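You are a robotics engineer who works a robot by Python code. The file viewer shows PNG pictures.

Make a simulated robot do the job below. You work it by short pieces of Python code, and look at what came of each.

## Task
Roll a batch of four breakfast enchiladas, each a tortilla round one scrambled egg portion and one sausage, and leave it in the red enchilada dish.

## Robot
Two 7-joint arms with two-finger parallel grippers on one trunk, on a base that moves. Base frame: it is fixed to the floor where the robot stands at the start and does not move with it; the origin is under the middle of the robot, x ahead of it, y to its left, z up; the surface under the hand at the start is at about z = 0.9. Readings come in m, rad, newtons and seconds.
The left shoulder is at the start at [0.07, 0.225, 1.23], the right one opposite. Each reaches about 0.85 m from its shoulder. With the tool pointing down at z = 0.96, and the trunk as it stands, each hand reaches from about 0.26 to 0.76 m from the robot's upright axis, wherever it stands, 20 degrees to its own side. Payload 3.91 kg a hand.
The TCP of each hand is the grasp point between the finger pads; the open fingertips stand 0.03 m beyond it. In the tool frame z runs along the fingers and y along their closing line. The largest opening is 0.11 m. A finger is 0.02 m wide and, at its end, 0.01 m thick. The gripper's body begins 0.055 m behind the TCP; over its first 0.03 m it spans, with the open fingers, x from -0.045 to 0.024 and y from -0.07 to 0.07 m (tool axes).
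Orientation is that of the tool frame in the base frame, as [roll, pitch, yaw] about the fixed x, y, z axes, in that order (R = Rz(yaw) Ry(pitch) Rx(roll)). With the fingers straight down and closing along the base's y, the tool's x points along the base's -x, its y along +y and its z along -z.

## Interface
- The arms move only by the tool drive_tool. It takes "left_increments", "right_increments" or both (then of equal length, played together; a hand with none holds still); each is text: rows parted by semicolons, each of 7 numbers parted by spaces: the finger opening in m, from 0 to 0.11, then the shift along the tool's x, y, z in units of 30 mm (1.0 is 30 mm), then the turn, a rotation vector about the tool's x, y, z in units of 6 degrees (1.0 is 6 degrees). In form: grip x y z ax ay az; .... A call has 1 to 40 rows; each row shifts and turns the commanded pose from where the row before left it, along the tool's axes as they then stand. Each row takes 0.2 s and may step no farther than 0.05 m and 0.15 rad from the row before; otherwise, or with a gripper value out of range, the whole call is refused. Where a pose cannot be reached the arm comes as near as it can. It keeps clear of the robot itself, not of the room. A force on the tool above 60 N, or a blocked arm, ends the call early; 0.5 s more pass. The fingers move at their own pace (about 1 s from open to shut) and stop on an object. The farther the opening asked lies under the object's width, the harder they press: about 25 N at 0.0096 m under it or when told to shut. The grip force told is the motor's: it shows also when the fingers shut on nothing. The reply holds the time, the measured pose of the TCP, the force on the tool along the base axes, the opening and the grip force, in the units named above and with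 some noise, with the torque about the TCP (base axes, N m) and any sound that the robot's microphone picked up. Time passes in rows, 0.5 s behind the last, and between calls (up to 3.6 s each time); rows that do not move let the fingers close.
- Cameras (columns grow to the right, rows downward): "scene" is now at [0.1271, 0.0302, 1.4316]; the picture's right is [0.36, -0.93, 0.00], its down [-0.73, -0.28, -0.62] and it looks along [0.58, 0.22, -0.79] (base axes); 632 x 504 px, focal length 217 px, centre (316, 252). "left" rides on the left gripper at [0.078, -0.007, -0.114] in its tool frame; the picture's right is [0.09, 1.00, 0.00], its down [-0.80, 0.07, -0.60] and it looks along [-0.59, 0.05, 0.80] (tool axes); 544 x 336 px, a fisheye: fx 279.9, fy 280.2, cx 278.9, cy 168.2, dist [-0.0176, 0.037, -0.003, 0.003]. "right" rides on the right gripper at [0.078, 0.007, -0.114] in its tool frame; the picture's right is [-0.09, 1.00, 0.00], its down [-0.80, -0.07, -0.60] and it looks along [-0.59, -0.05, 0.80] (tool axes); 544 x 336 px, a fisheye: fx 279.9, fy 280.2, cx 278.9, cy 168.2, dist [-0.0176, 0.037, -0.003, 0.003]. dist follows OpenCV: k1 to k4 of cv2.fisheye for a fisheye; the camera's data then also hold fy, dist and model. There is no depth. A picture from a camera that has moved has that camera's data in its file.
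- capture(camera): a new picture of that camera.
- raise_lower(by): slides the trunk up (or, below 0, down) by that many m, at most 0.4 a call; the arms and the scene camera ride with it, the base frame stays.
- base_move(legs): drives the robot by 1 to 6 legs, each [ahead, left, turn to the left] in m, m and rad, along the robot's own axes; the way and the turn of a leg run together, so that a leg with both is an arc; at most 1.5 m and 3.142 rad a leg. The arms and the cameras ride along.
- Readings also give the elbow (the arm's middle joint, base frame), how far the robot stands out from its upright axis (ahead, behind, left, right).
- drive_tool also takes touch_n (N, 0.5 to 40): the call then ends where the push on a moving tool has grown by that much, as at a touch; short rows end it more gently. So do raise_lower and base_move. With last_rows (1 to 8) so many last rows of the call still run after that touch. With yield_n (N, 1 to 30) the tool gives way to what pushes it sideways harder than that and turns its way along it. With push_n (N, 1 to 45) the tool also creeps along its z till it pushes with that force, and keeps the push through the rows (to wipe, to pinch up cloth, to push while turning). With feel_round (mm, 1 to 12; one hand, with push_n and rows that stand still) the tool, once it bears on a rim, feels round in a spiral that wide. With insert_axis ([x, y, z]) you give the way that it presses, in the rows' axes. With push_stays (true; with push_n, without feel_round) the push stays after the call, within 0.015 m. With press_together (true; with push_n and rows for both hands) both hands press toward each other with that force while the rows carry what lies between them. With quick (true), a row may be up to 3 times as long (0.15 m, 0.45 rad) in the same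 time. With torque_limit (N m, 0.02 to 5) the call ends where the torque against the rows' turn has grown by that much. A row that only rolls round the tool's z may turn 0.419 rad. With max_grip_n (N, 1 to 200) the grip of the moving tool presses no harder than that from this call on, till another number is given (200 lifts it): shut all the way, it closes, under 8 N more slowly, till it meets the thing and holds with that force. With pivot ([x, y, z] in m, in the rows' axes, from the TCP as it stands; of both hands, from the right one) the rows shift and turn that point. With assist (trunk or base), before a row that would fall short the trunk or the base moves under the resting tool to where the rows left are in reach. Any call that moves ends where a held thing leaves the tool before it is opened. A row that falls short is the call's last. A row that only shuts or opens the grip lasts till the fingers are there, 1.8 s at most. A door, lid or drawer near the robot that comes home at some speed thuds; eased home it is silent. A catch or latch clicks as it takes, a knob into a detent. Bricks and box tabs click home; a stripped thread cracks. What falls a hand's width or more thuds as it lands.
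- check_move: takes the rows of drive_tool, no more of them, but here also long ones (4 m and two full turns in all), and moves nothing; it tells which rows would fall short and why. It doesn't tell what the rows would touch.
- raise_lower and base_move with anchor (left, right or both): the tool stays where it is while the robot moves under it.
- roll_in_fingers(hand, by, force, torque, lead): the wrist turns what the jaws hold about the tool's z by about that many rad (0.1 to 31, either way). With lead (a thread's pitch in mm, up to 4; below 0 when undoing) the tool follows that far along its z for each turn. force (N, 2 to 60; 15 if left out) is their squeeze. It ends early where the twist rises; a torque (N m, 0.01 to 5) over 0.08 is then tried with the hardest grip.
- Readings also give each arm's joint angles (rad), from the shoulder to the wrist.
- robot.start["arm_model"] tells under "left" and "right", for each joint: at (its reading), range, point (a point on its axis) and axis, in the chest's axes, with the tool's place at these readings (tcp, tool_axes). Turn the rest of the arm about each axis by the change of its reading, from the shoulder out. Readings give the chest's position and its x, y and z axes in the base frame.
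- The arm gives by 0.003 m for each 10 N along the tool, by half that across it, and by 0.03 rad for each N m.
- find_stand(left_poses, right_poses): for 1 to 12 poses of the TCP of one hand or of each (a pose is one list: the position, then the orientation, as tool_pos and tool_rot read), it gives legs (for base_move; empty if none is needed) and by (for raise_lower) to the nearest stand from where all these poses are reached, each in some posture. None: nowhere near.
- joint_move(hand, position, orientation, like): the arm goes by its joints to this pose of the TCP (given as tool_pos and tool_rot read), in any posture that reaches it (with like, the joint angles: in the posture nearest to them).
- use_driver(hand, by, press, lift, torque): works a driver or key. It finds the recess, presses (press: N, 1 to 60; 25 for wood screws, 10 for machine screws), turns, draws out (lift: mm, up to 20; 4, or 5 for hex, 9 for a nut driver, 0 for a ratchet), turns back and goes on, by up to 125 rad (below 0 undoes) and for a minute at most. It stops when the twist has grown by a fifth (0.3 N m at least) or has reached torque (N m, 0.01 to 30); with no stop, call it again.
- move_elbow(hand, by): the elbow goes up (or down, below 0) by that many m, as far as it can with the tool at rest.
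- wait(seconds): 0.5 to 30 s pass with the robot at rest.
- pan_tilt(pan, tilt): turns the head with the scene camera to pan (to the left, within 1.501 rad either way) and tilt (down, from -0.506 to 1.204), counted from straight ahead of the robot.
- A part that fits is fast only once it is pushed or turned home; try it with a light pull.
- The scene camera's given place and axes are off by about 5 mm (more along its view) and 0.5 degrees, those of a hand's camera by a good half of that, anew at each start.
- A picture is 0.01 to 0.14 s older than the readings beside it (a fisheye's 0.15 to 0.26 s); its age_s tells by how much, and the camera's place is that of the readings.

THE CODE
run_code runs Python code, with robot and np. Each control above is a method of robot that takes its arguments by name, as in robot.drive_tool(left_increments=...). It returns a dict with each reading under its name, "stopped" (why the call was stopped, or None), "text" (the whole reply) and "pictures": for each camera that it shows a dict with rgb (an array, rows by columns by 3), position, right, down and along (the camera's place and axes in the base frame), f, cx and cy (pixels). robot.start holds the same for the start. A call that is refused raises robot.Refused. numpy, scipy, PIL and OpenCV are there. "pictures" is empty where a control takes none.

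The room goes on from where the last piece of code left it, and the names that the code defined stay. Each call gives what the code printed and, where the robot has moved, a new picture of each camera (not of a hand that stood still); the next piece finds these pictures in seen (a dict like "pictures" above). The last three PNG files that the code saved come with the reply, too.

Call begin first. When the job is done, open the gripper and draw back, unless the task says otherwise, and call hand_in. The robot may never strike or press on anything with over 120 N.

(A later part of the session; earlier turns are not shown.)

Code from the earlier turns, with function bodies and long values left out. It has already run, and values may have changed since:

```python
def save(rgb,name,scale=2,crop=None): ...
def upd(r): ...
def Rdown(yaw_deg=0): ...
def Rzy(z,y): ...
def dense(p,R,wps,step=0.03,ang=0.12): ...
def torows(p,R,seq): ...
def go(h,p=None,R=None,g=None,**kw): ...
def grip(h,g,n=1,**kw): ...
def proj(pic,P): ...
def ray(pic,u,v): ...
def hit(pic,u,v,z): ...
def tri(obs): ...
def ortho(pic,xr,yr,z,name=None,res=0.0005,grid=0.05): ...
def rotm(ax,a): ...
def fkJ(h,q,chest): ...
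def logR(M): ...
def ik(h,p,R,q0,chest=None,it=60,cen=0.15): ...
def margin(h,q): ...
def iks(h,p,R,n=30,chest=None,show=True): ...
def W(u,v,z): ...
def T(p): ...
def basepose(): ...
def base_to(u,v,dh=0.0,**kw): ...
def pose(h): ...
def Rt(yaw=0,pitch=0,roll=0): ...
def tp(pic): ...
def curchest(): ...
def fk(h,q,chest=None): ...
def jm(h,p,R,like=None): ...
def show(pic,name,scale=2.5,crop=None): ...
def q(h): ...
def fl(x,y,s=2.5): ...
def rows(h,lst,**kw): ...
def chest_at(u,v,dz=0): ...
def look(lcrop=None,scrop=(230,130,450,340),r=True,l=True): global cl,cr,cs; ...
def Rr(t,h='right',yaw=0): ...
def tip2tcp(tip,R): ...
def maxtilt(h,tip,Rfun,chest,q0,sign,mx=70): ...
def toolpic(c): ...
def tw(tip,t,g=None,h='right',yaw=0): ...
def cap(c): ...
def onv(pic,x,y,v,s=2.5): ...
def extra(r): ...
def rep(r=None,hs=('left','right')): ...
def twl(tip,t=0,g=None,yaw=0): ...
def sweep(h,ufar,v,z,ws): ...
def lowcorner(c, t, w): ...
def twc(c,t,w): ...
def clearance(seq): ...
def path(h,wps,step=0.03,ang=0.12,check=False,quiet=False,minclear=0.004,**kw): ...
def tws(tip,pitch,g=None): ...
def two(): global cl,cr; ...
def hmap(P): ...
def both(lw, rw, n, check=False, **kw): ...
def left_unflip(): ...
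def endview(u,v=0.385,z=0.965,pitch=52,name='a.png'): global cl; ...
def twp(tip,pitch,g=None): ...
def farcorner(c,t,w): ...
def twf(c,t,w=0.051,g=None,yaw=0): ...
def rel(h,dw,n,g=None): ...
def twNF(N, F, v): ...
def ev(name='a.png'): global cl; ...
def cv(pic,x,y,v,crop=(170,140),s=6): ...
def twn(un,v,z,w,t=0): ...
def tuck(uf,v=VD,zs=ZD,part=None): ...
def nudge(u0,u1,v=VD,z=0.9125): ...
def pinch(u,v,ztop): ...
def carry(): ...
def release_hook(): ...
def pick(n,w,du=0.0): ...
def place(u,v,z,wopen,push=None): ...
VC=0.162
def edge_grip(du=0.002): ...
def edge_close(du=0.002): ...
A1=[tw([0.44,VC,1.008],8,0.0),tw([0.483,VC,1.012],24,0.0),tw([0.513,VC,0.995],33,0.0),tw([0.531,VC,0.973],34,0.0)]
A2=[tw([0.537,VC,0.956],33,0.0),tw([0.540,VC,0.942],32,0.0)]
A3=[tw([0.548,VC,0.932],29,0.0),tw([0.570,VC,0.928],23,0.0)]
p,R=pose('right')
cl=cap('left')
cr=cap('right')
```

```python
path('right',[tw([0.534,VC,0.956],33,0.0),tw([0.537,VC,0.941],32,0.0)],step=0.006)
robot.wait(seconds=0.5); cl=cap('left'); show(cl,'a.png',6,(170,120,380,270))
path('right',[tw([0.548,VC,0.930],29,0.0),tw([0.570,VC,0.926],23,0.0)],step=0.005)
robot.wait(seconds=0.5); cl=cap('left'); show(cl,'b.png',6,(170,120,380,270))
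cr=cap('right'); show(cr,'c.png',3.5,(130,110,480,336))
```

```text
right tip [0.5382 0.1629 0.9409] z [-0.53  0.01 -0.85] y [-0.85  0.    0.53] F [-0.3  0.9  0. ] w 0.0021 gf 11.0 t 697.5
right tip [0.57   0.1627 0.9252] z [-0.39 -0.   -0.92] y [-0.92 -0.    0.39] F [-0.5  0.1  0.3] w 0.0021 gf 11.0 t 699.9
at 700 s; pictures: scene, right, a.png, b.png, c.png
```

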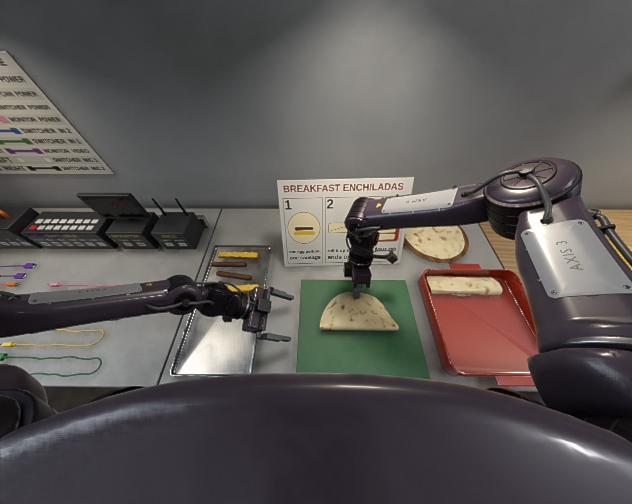

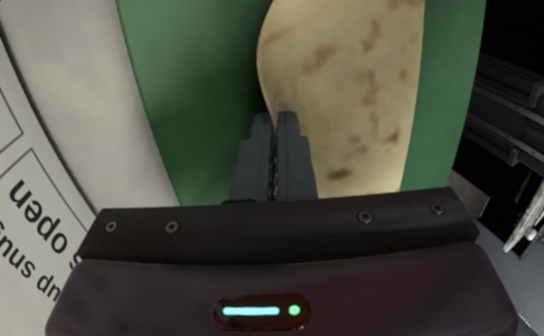

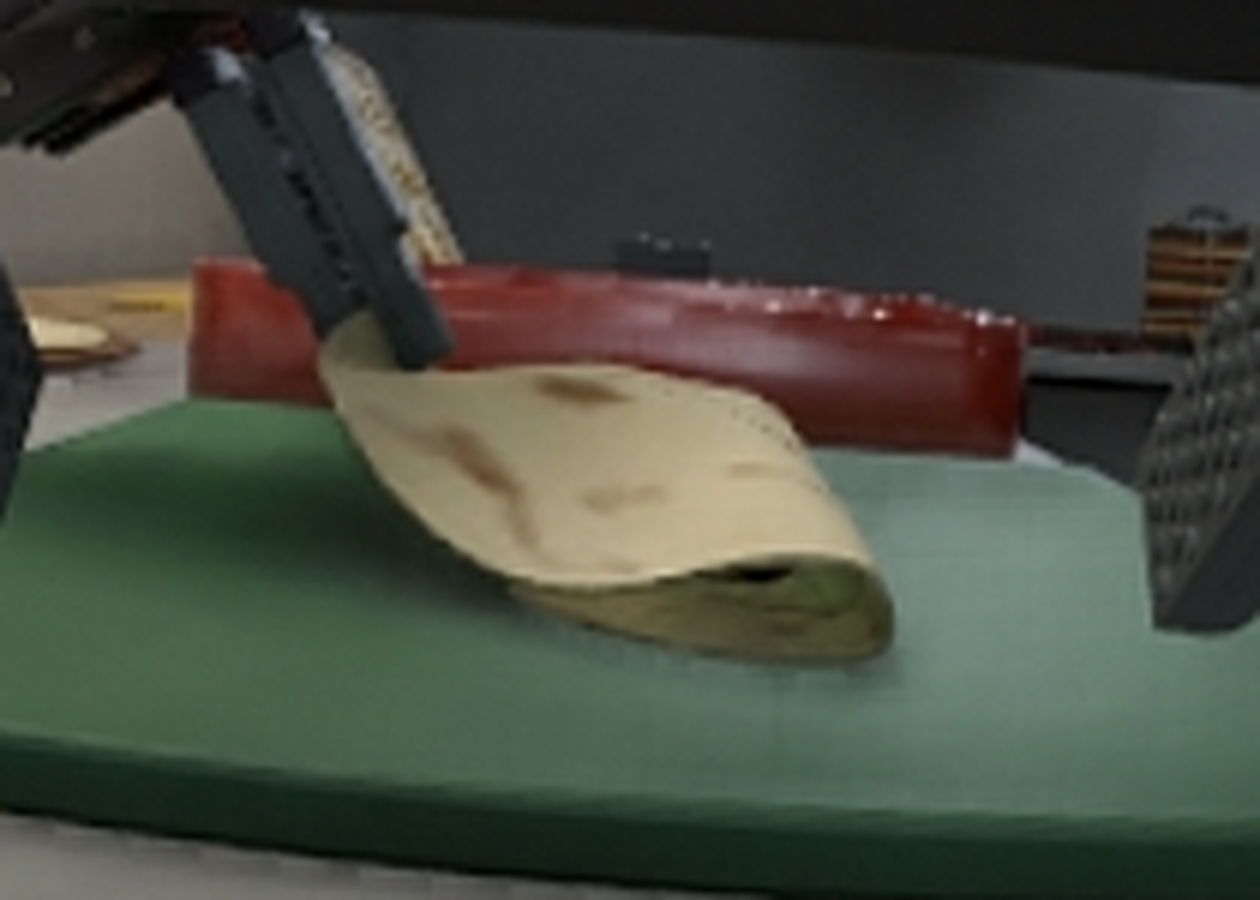

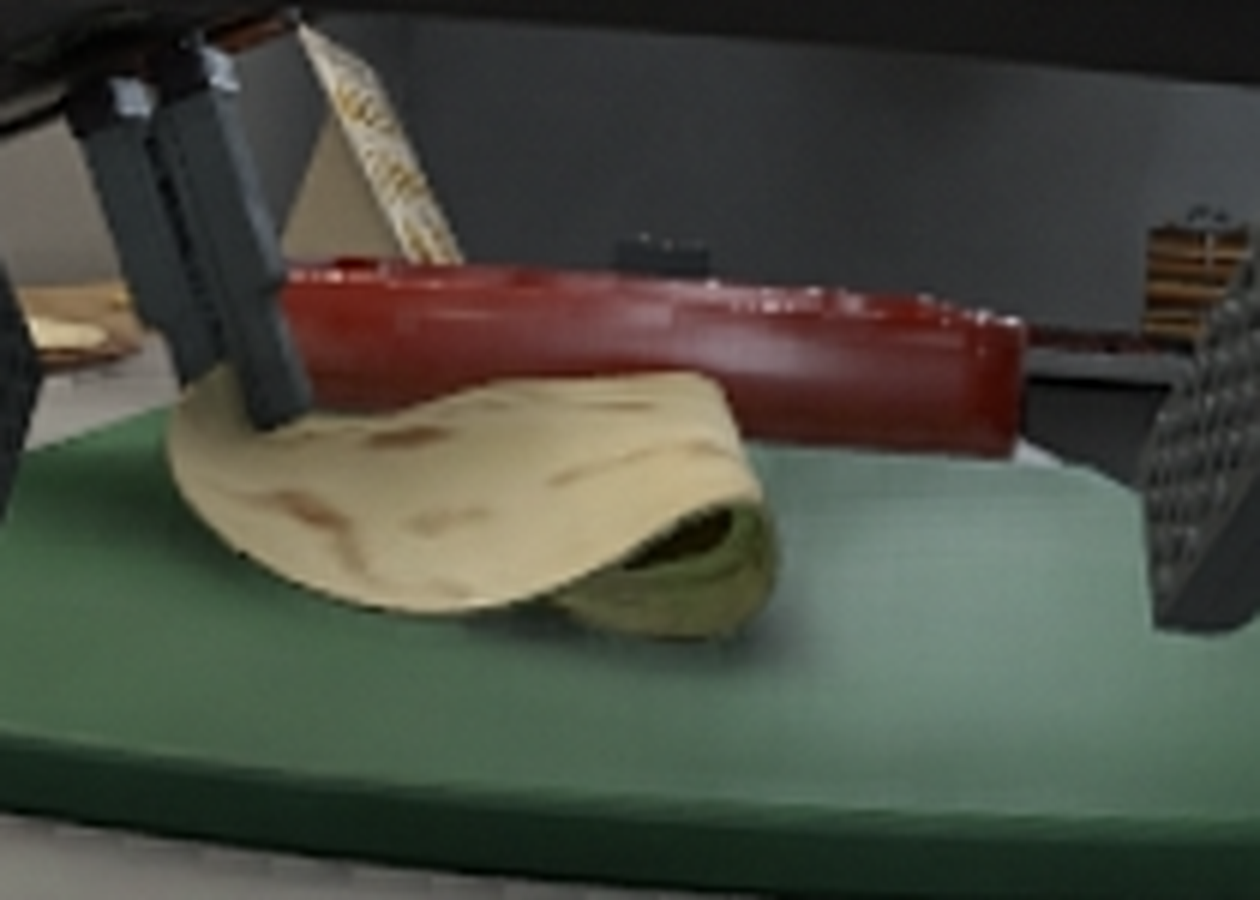

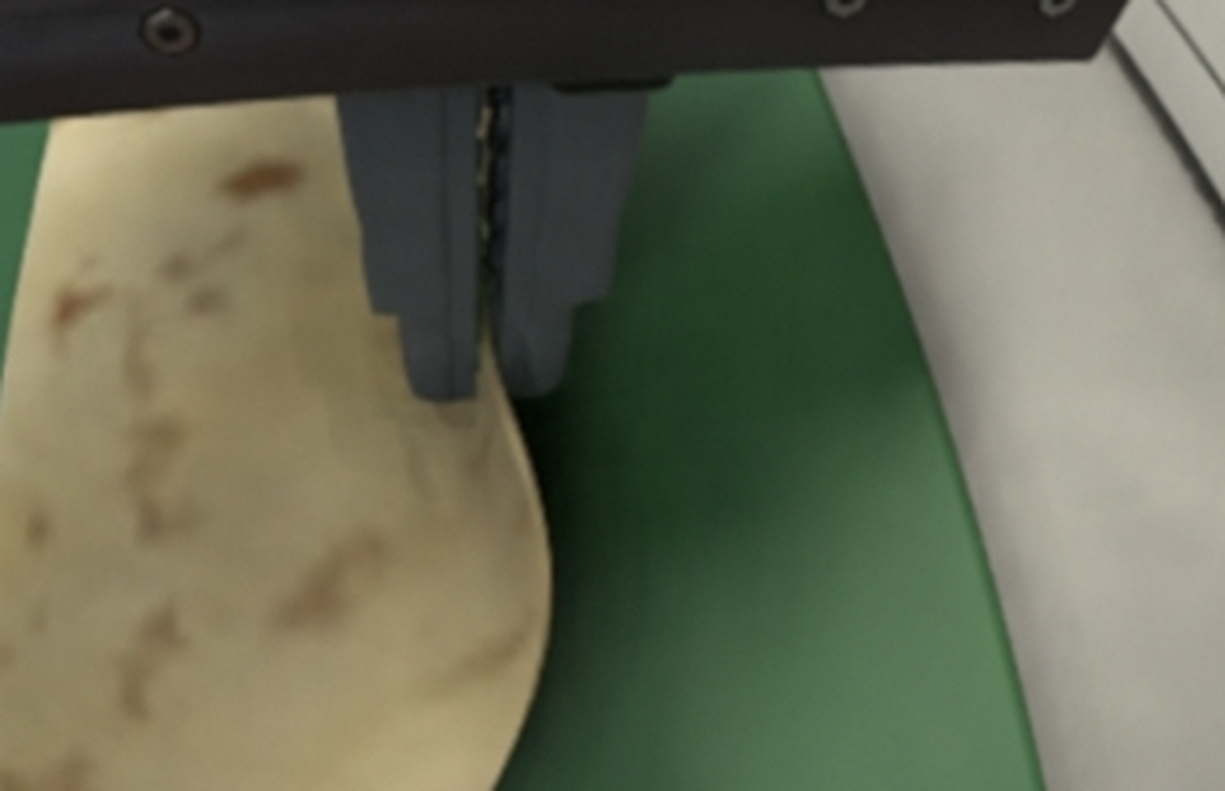

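```python
def let_go(u=0.570):
    path('right',[twNF((u,0.926),(u+0.010,0.9225),VC),twNF((u,0.926),(u+0.022,0.922),VC),twNF((u,0.927),(u+0.034,0.923),VC),twNF((u,0.928),(u+0.036,0.926),VC),tw([u+0.018,VC,0.95],0,0.04),tw([u-0.05,VC,0.98],0,0.085)],step=0.015,max_grip_n=20)
    robot.wait(seconds=0.7)
    ev('b.png'); cr=cap('right'); ortho(cr,(0.42,0.62),(0.03,0.30),0.925,'c.png',res=0.0003,grid=0.01)
let_go()
```

```text
right tip [0.5191 0.1594 0.9789] z [ 0.  0. -1.] y [-1.  0. -0.] F [ 0.  -0.4  1.1] w 0.085 gf 0.2 t 703.4
at 704 s; pictures: scene, right, b.png, c.png
```

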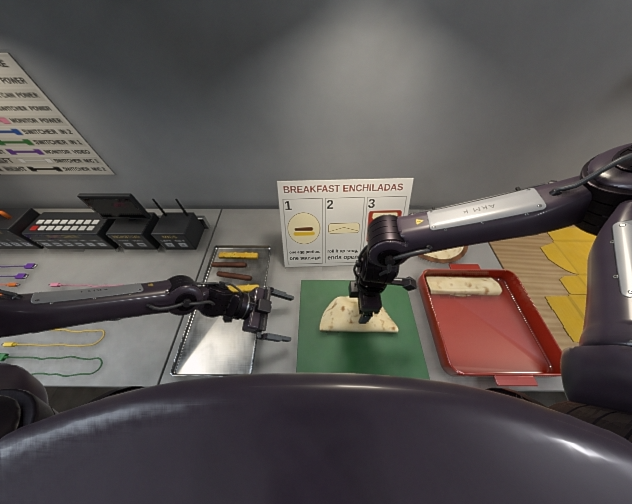

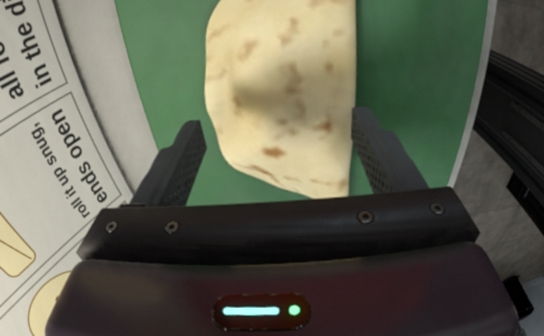

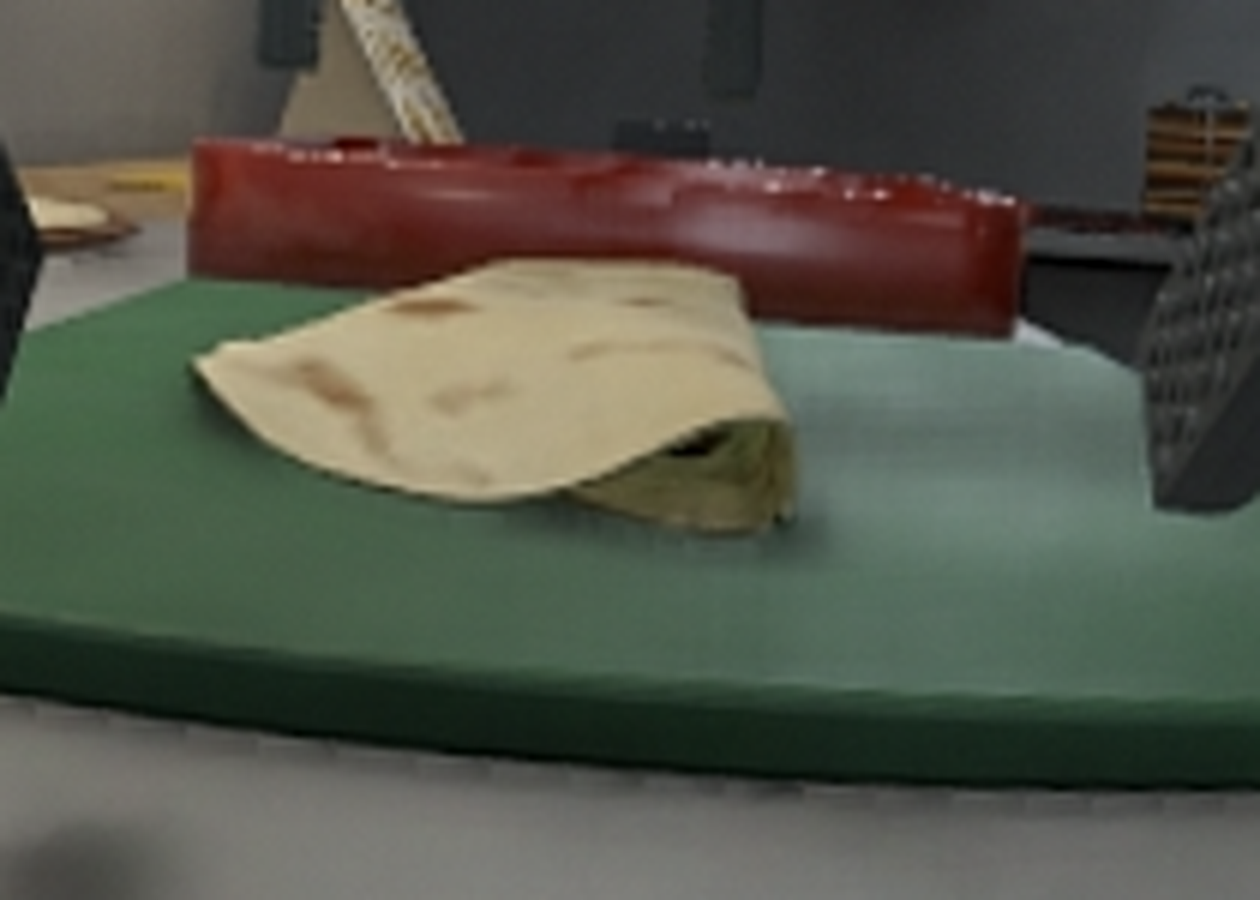

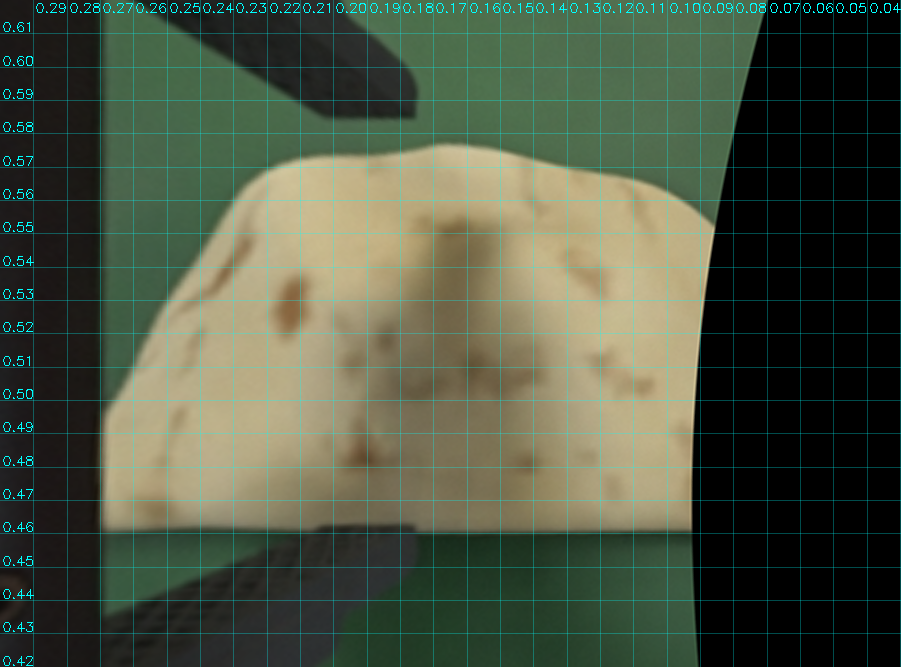

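```python
def clamp(un,lift=True):
    path('right',[twn(un-0.005,VC,0.945,0.080)],step=0.02,max_grip_n=20)
    grip('right',0.080,1)
    path('right',[twn(un-0.005,VC,0.918,0.080)],step=0.006)
    path('right',[twn(un-0.004,VC,0.918,0.074),twn(un-0.003,VC,0.918,0.068),twn(un-0.002,VC,0.918,0.063),twn(un-0.001,VC,0.918,0.058)],step=0.01)
    grip('right',0.03,1,max_grip_n=4)
    ev('a.png')
    if lift:
        path('right',[tw([un+0.028,VC,0.99],0,0.03)],step=0.012)
        robot.wait(seconds=0.5); c=cap('left'); show(c,'b.png',6,(170,110,380,260))
clamp(0.461)
```

```text
right tip [0.4979 0.1637 0.9468] z [-0.  0. -1.] y [-1.  0.  0.] F [-0.1 -0.2  0.2] w 0.0798 gf 0.1 t 705.8
right tip [0.4979 0.1636 0.9467] z [-0.  0. -1.] y [-1.  0.  0.] F [-0.3 -0.3  0.3] w 0.0798 gf 0.1 t 706.1
right tip [0.4949 0.1629 0.918 ] z [-0.  0. -1.] y [-1.  0.  0.] F [-0.3  0.3 -0.6] w 0.0799 gf 0.1 t 709.1
right tip [0.4892 0.1617 0.9176] z [ 0.01 -0.   -1.  ] y [-1.   -0.   -0.01] F [ 0.6 -1.1  0.9] w 0.0581 gf 0.4 t 710.3
right tip [0.4892 0.1615 0.9175] z [ 0.01 -0.   -1.  ] y [-1.   -0.   -0.01] F [ 0.5 -0.   1.2] w 0.0531 gf 3.1 t 711.1
right tip [0.4897 0.1627 0.95  ] z [-0. -0. -1.] y [-1. -0.  0.] F [ 0.1 -1.  -0.4] w 0.0453 gf 0.0 t 712.4
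   >> stopped in row 5 (right hand): the held thing left the tool; the commanded pose is now the measured one
at 713 s; pictures: scene, right, a.png, b.png
```

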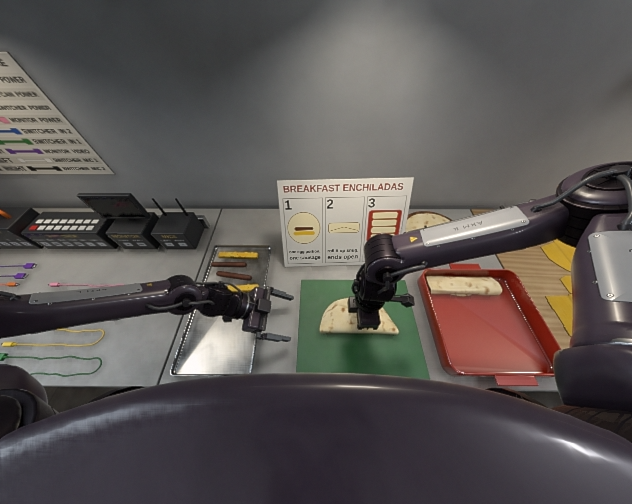

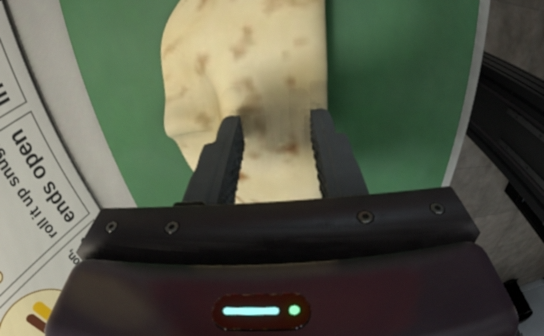

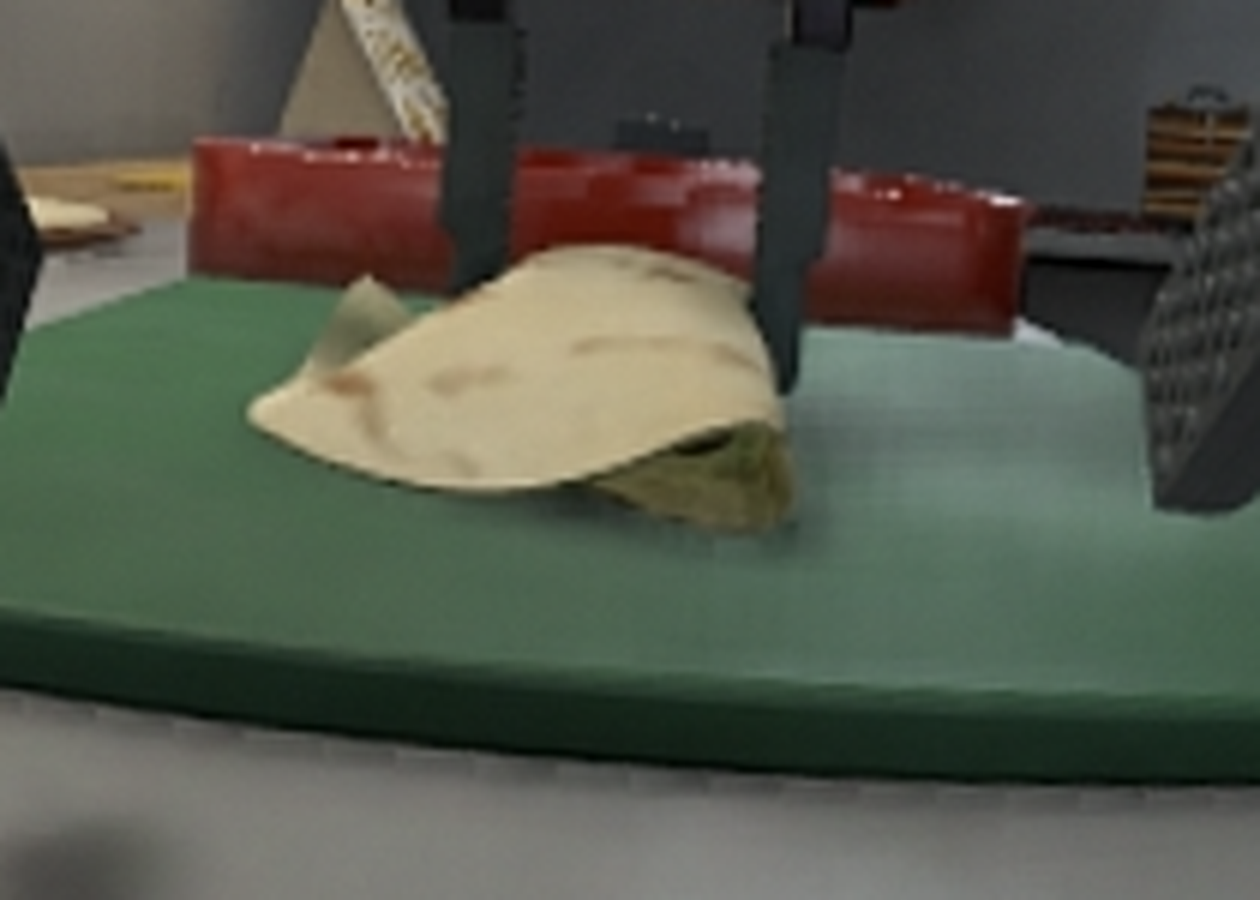

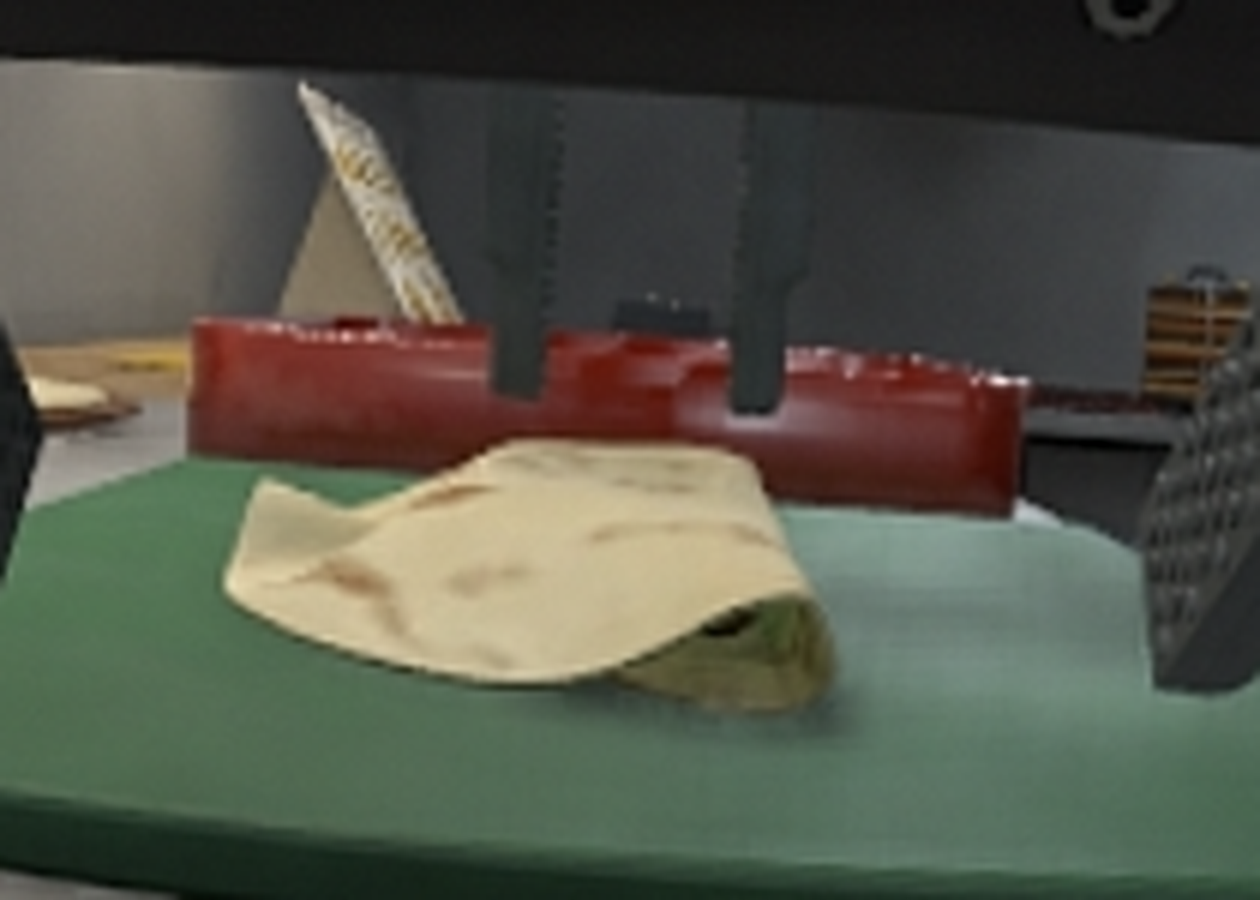

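```python
path('right',[tw([0.52,VC,0.98],0,0.085)],step=0.02,max_grip_n=200)
robot.wait(seconds=0.5)
cr=cap('right'); ortho(cr,(0.42,0.62),(0.03,0.30),0.92,'c.png',res=0.0003,grid=0.01)
```

```text
right tip [0.5186 0.1606 0.9815] z [-0.    0.01 -1.  ] y [-1. -0.  0.] F [0.  0.6 0. ] w 0.0852 gf 0.0 t 714.4
at 715 s; pictures: scene, right, c.png
```

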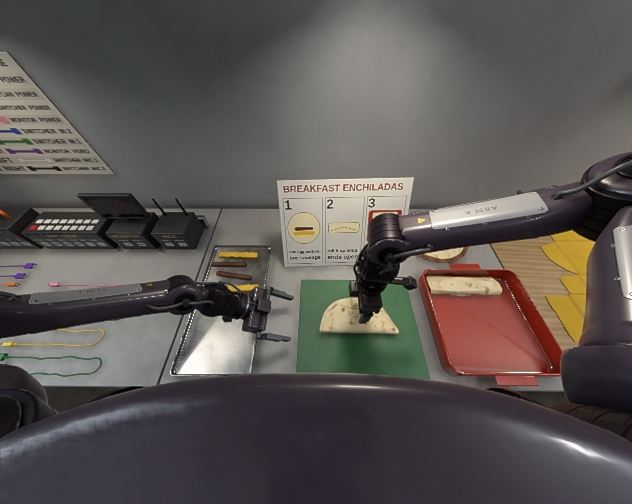

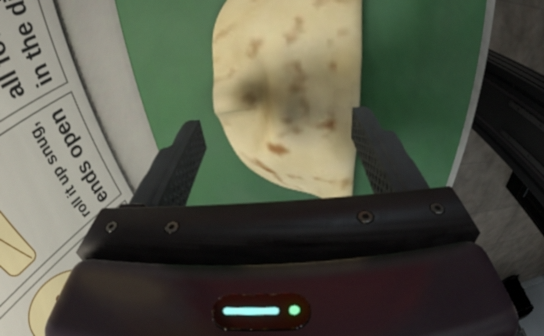

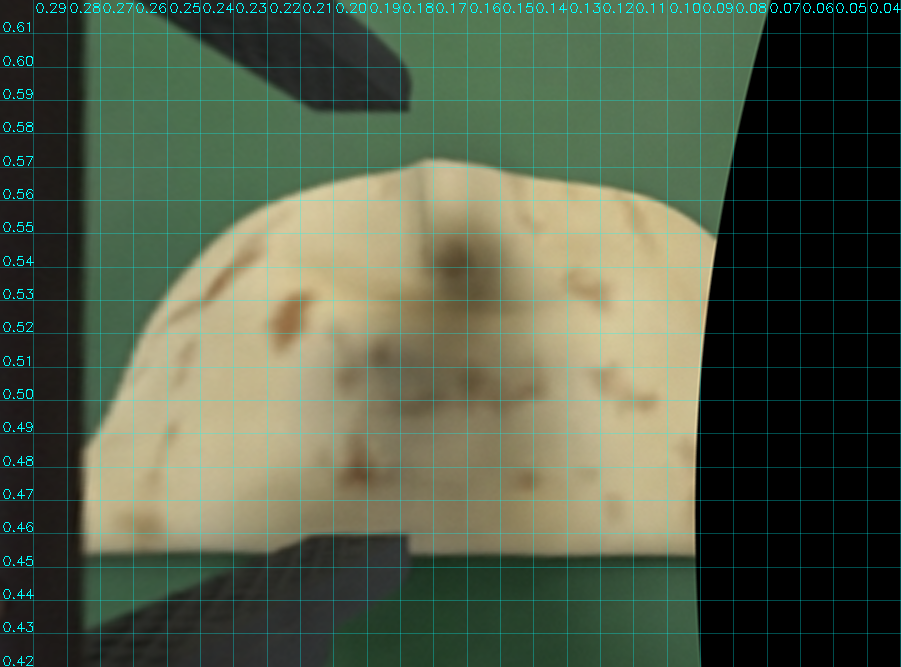

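```python
def drag(u,d):
    path('right',[tw([u,VC,0.965],0,0.0)],step=0.02,max_grip_n=20); grip('right',0.0,1)
    path('right',[tw([u,VC,0.935],0,0.0),tw([u,VC,0.919],0,0.0)],step=0.008)
    rows('right',rel('right',[0,0,-0.009],9),touch_n=1.5)
    rows('right',rel('right',[d,0,0],int(d/0.003)),push_n=2.5)
    robot.wait(seconds=0.5); ev('a.png')
    p,R=pose('right')
    path('right',[(p+[0,0,0.02],R,0.0),tw([p[0]-0.07,VC,0.978],0,0.085)],step=0.02,max_grip_n=20)
    robot.wait(seconds=0.7)
    ev('b.png'); cr=cap('right'); ortho(cr,(0.44,0.64),(0.03,0.30),0.925,'c.png',res=0.0003,grid=0.01)
drag(0.553,0.048)
```

```text
right tip [0.5554 0.1626 0.9654] z [ 0.   -0.01 -1.  ] y [-1. -0. -0.] F [-0.1 -1.1  0.1] w 0.0456 gf 0.0 t 716.2
right tip [0.5551 0.161  0.9651] z [ 0.01 -0.   -1.  ] y [-1.   -0.   -0.01] F [-0.1 -0.2 -0.3] w 0.0069 gf 0.0 t 717.1
right tip [0.5519 0.1632 0.9183] z [-0.01 -0.   -1.  ] y [-1.    0.    0.01] F [-0.2 -0.7  0.2] w 0.0 gf 0.1 t 719.3
right tip [0.5535 0.1626 0.9142] z [-0.01  0.   -1.  ] y [-1.    0.    0.01] F [0.4 0.2 0.2] w 0.0 gf 0.1 t 721.2
   >> stopped in row 7 (right hand): the force on the tool changed by as much as was asked; the commanded pose now lies on the row's line, as far along as the tool got
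right tip [0.6001 0.1618 0.9136] z [-0.01 -0.   -1.  ] y [-1.    0.    0.01] F [-1.5 -0.1  1.4] w 0.0 gf 0.1 t 724.7
right tip [0.5318 0.1626 0.9766] z [ 0.  0. -1.] y [-1. -0. -0.] F [-0.7 -0.2 -0.1] w 0.0851 gf 0.0 t 727.4
at 728 s; pictures: scene, right, a.png, b.png, c.png
```

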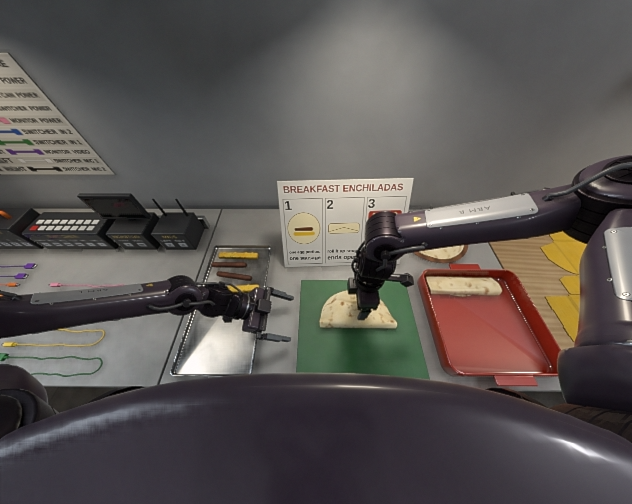

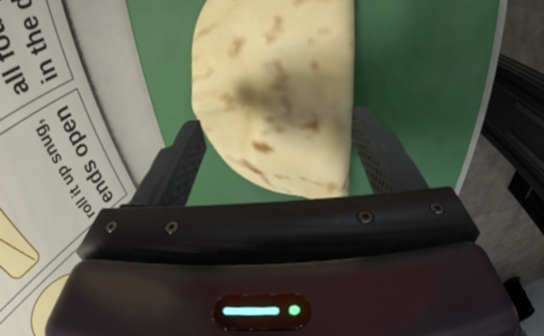

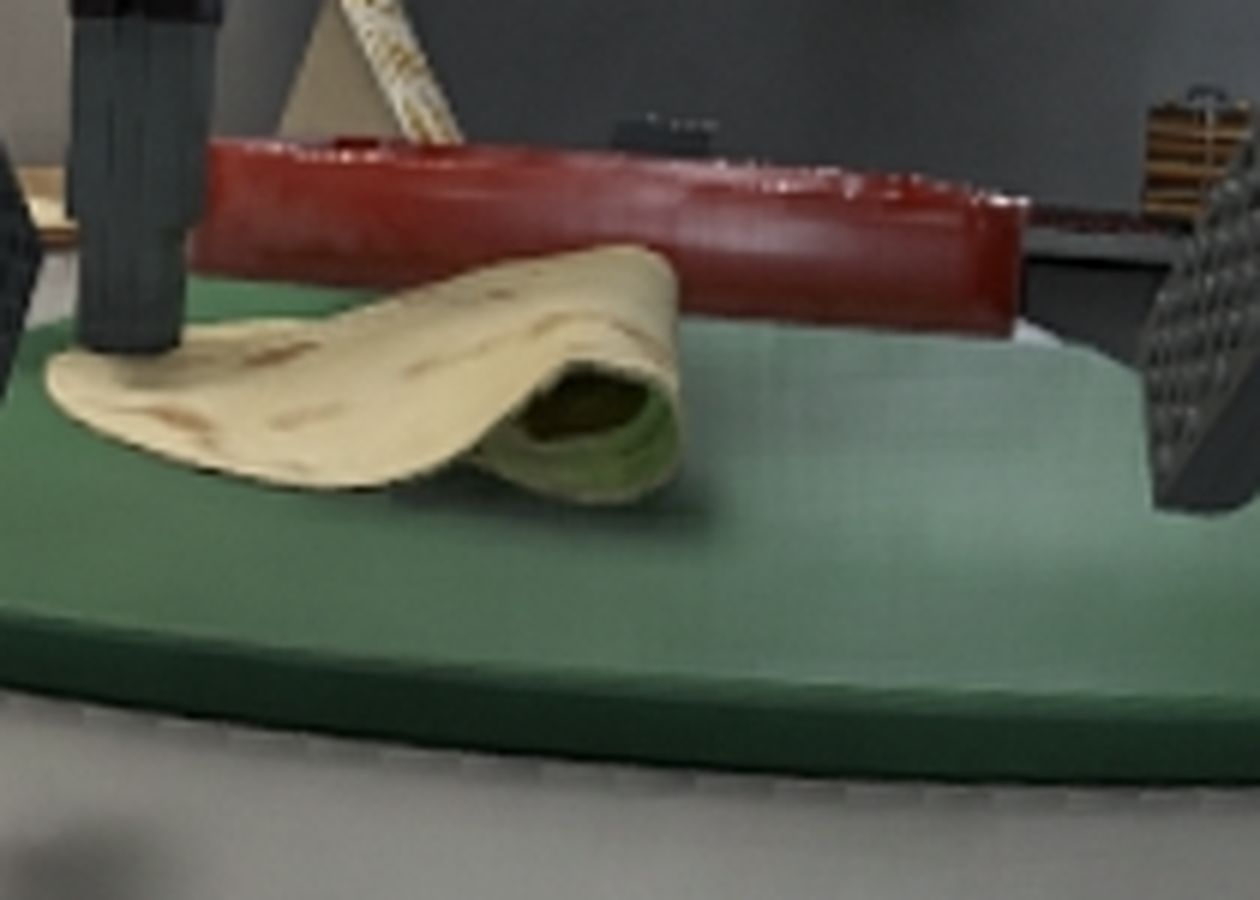

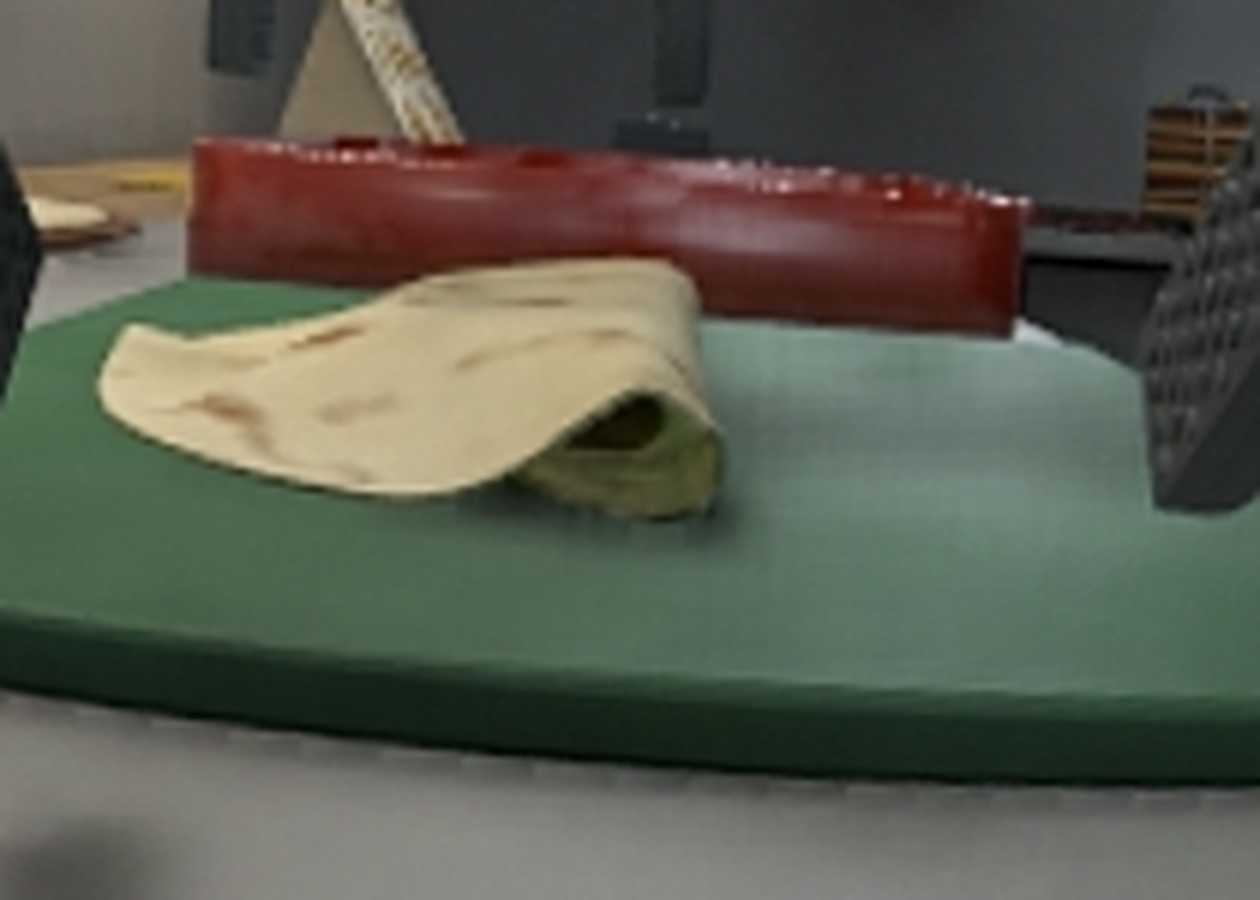

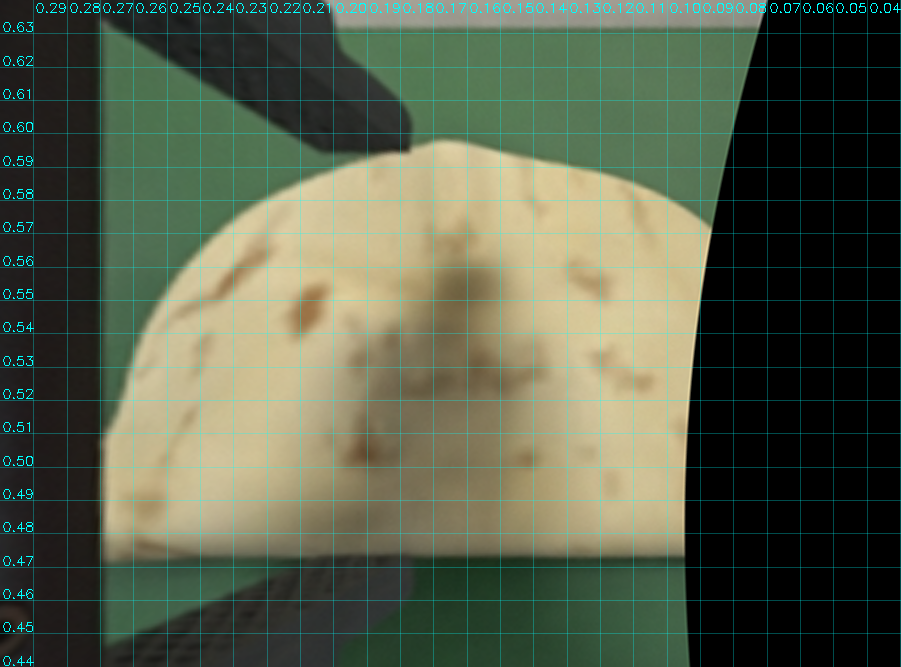

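```python
def clamp(un,z=0.9155,f=6):
    path('right',[twn(un-0.005,VC,0.945,0.084)],step=0.02,max_grip_n=20)
    grip('right',0.084,1)
    path('right',[twn(un-0.005,VC,0.922,0.084)],step=0.008)
    path('right',[twn(un-0.005,VC,z,0.084)],step=0.002)
    path('right',[twn(un-0.004,VC,z,0.078),twn(un-0.003,VC,z,0.073),twn(un-0.003,VC,z,0.068),twn(un-0.002,VC,z,0.063),twn(un-0.001,VC,z,0.058)],step=0.01)
    grip('right',0.03,2,max_grip_n=f)
    r=upd(robot.wait(seconds=0.7)); rep(r,('right',))
    ev('a.png')
    path('right',[tw([un+0.028,VC,0.932],0,0.03)],step=0.004)
    robot.wait(seconds=0.5); ev('b.png'); cr=cap('right'); show(cr,'c.png',3.5,(130,110,480,336))
clamp(0.474)
```

```text
right tip [0.5075 0.1627 0.9456] z [-0. -0. -1.] y [-1.  0.  0.] F [ 0.7 -0.5  0.2] w 0.0845 gf 0.1 t 729.1
right tip [0.5075 0.1628 0.9457] z [-0. -0. -1.] y [-1.  0.  0.] F [-0.3  0.5  0.1] w 0.0845 gf 0.0 t 729.4
right tip [0.5129 0.1611 0.9207] z [-0.    0.01 -1.  ] y [-1. -0.  0.] F [-0.4  0.2 -0.2] w 0.0845 gf 0.0 t 730.6
right tip [0.5127 0.1622 0.9163] z [ 0. -0. -1.] y [-1.  0. -0.] F [-0.   0.9 -0.1] w 0.0845 gf 0.0 t 731.6
right tip [0.502  0.1612 0.9156] z [ 0. -0. -1.] y [-1.  0. -0.] F [0.2 0.5 1.2] w 0.0579 gf 0.8 t 732.9
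right tip [0.5018 0.1611 0.9161] z [ 0. -0. -1.] y [-1.  0. -0.] F [0.4 0.2 0.6] w 0.0526 gf 5.7 t 733.8
right tip [0.5018 0.1611 0.9161] z [ 0. -0. -1.] y [-1.  0. -0.] F [0.  0.1 0.7] w 0.0526 gf 6.6 t 734.5
right tip [0.5021 0.1623 0.9321] z [ 0.  0. -1.] y [-1.  0. -0.] F [-0.  -0.1 -2.8] w 0.0526 gf 5.8 t 735.7
at 736 s; pictures: scene, right, a.png, b.png, c.png
```

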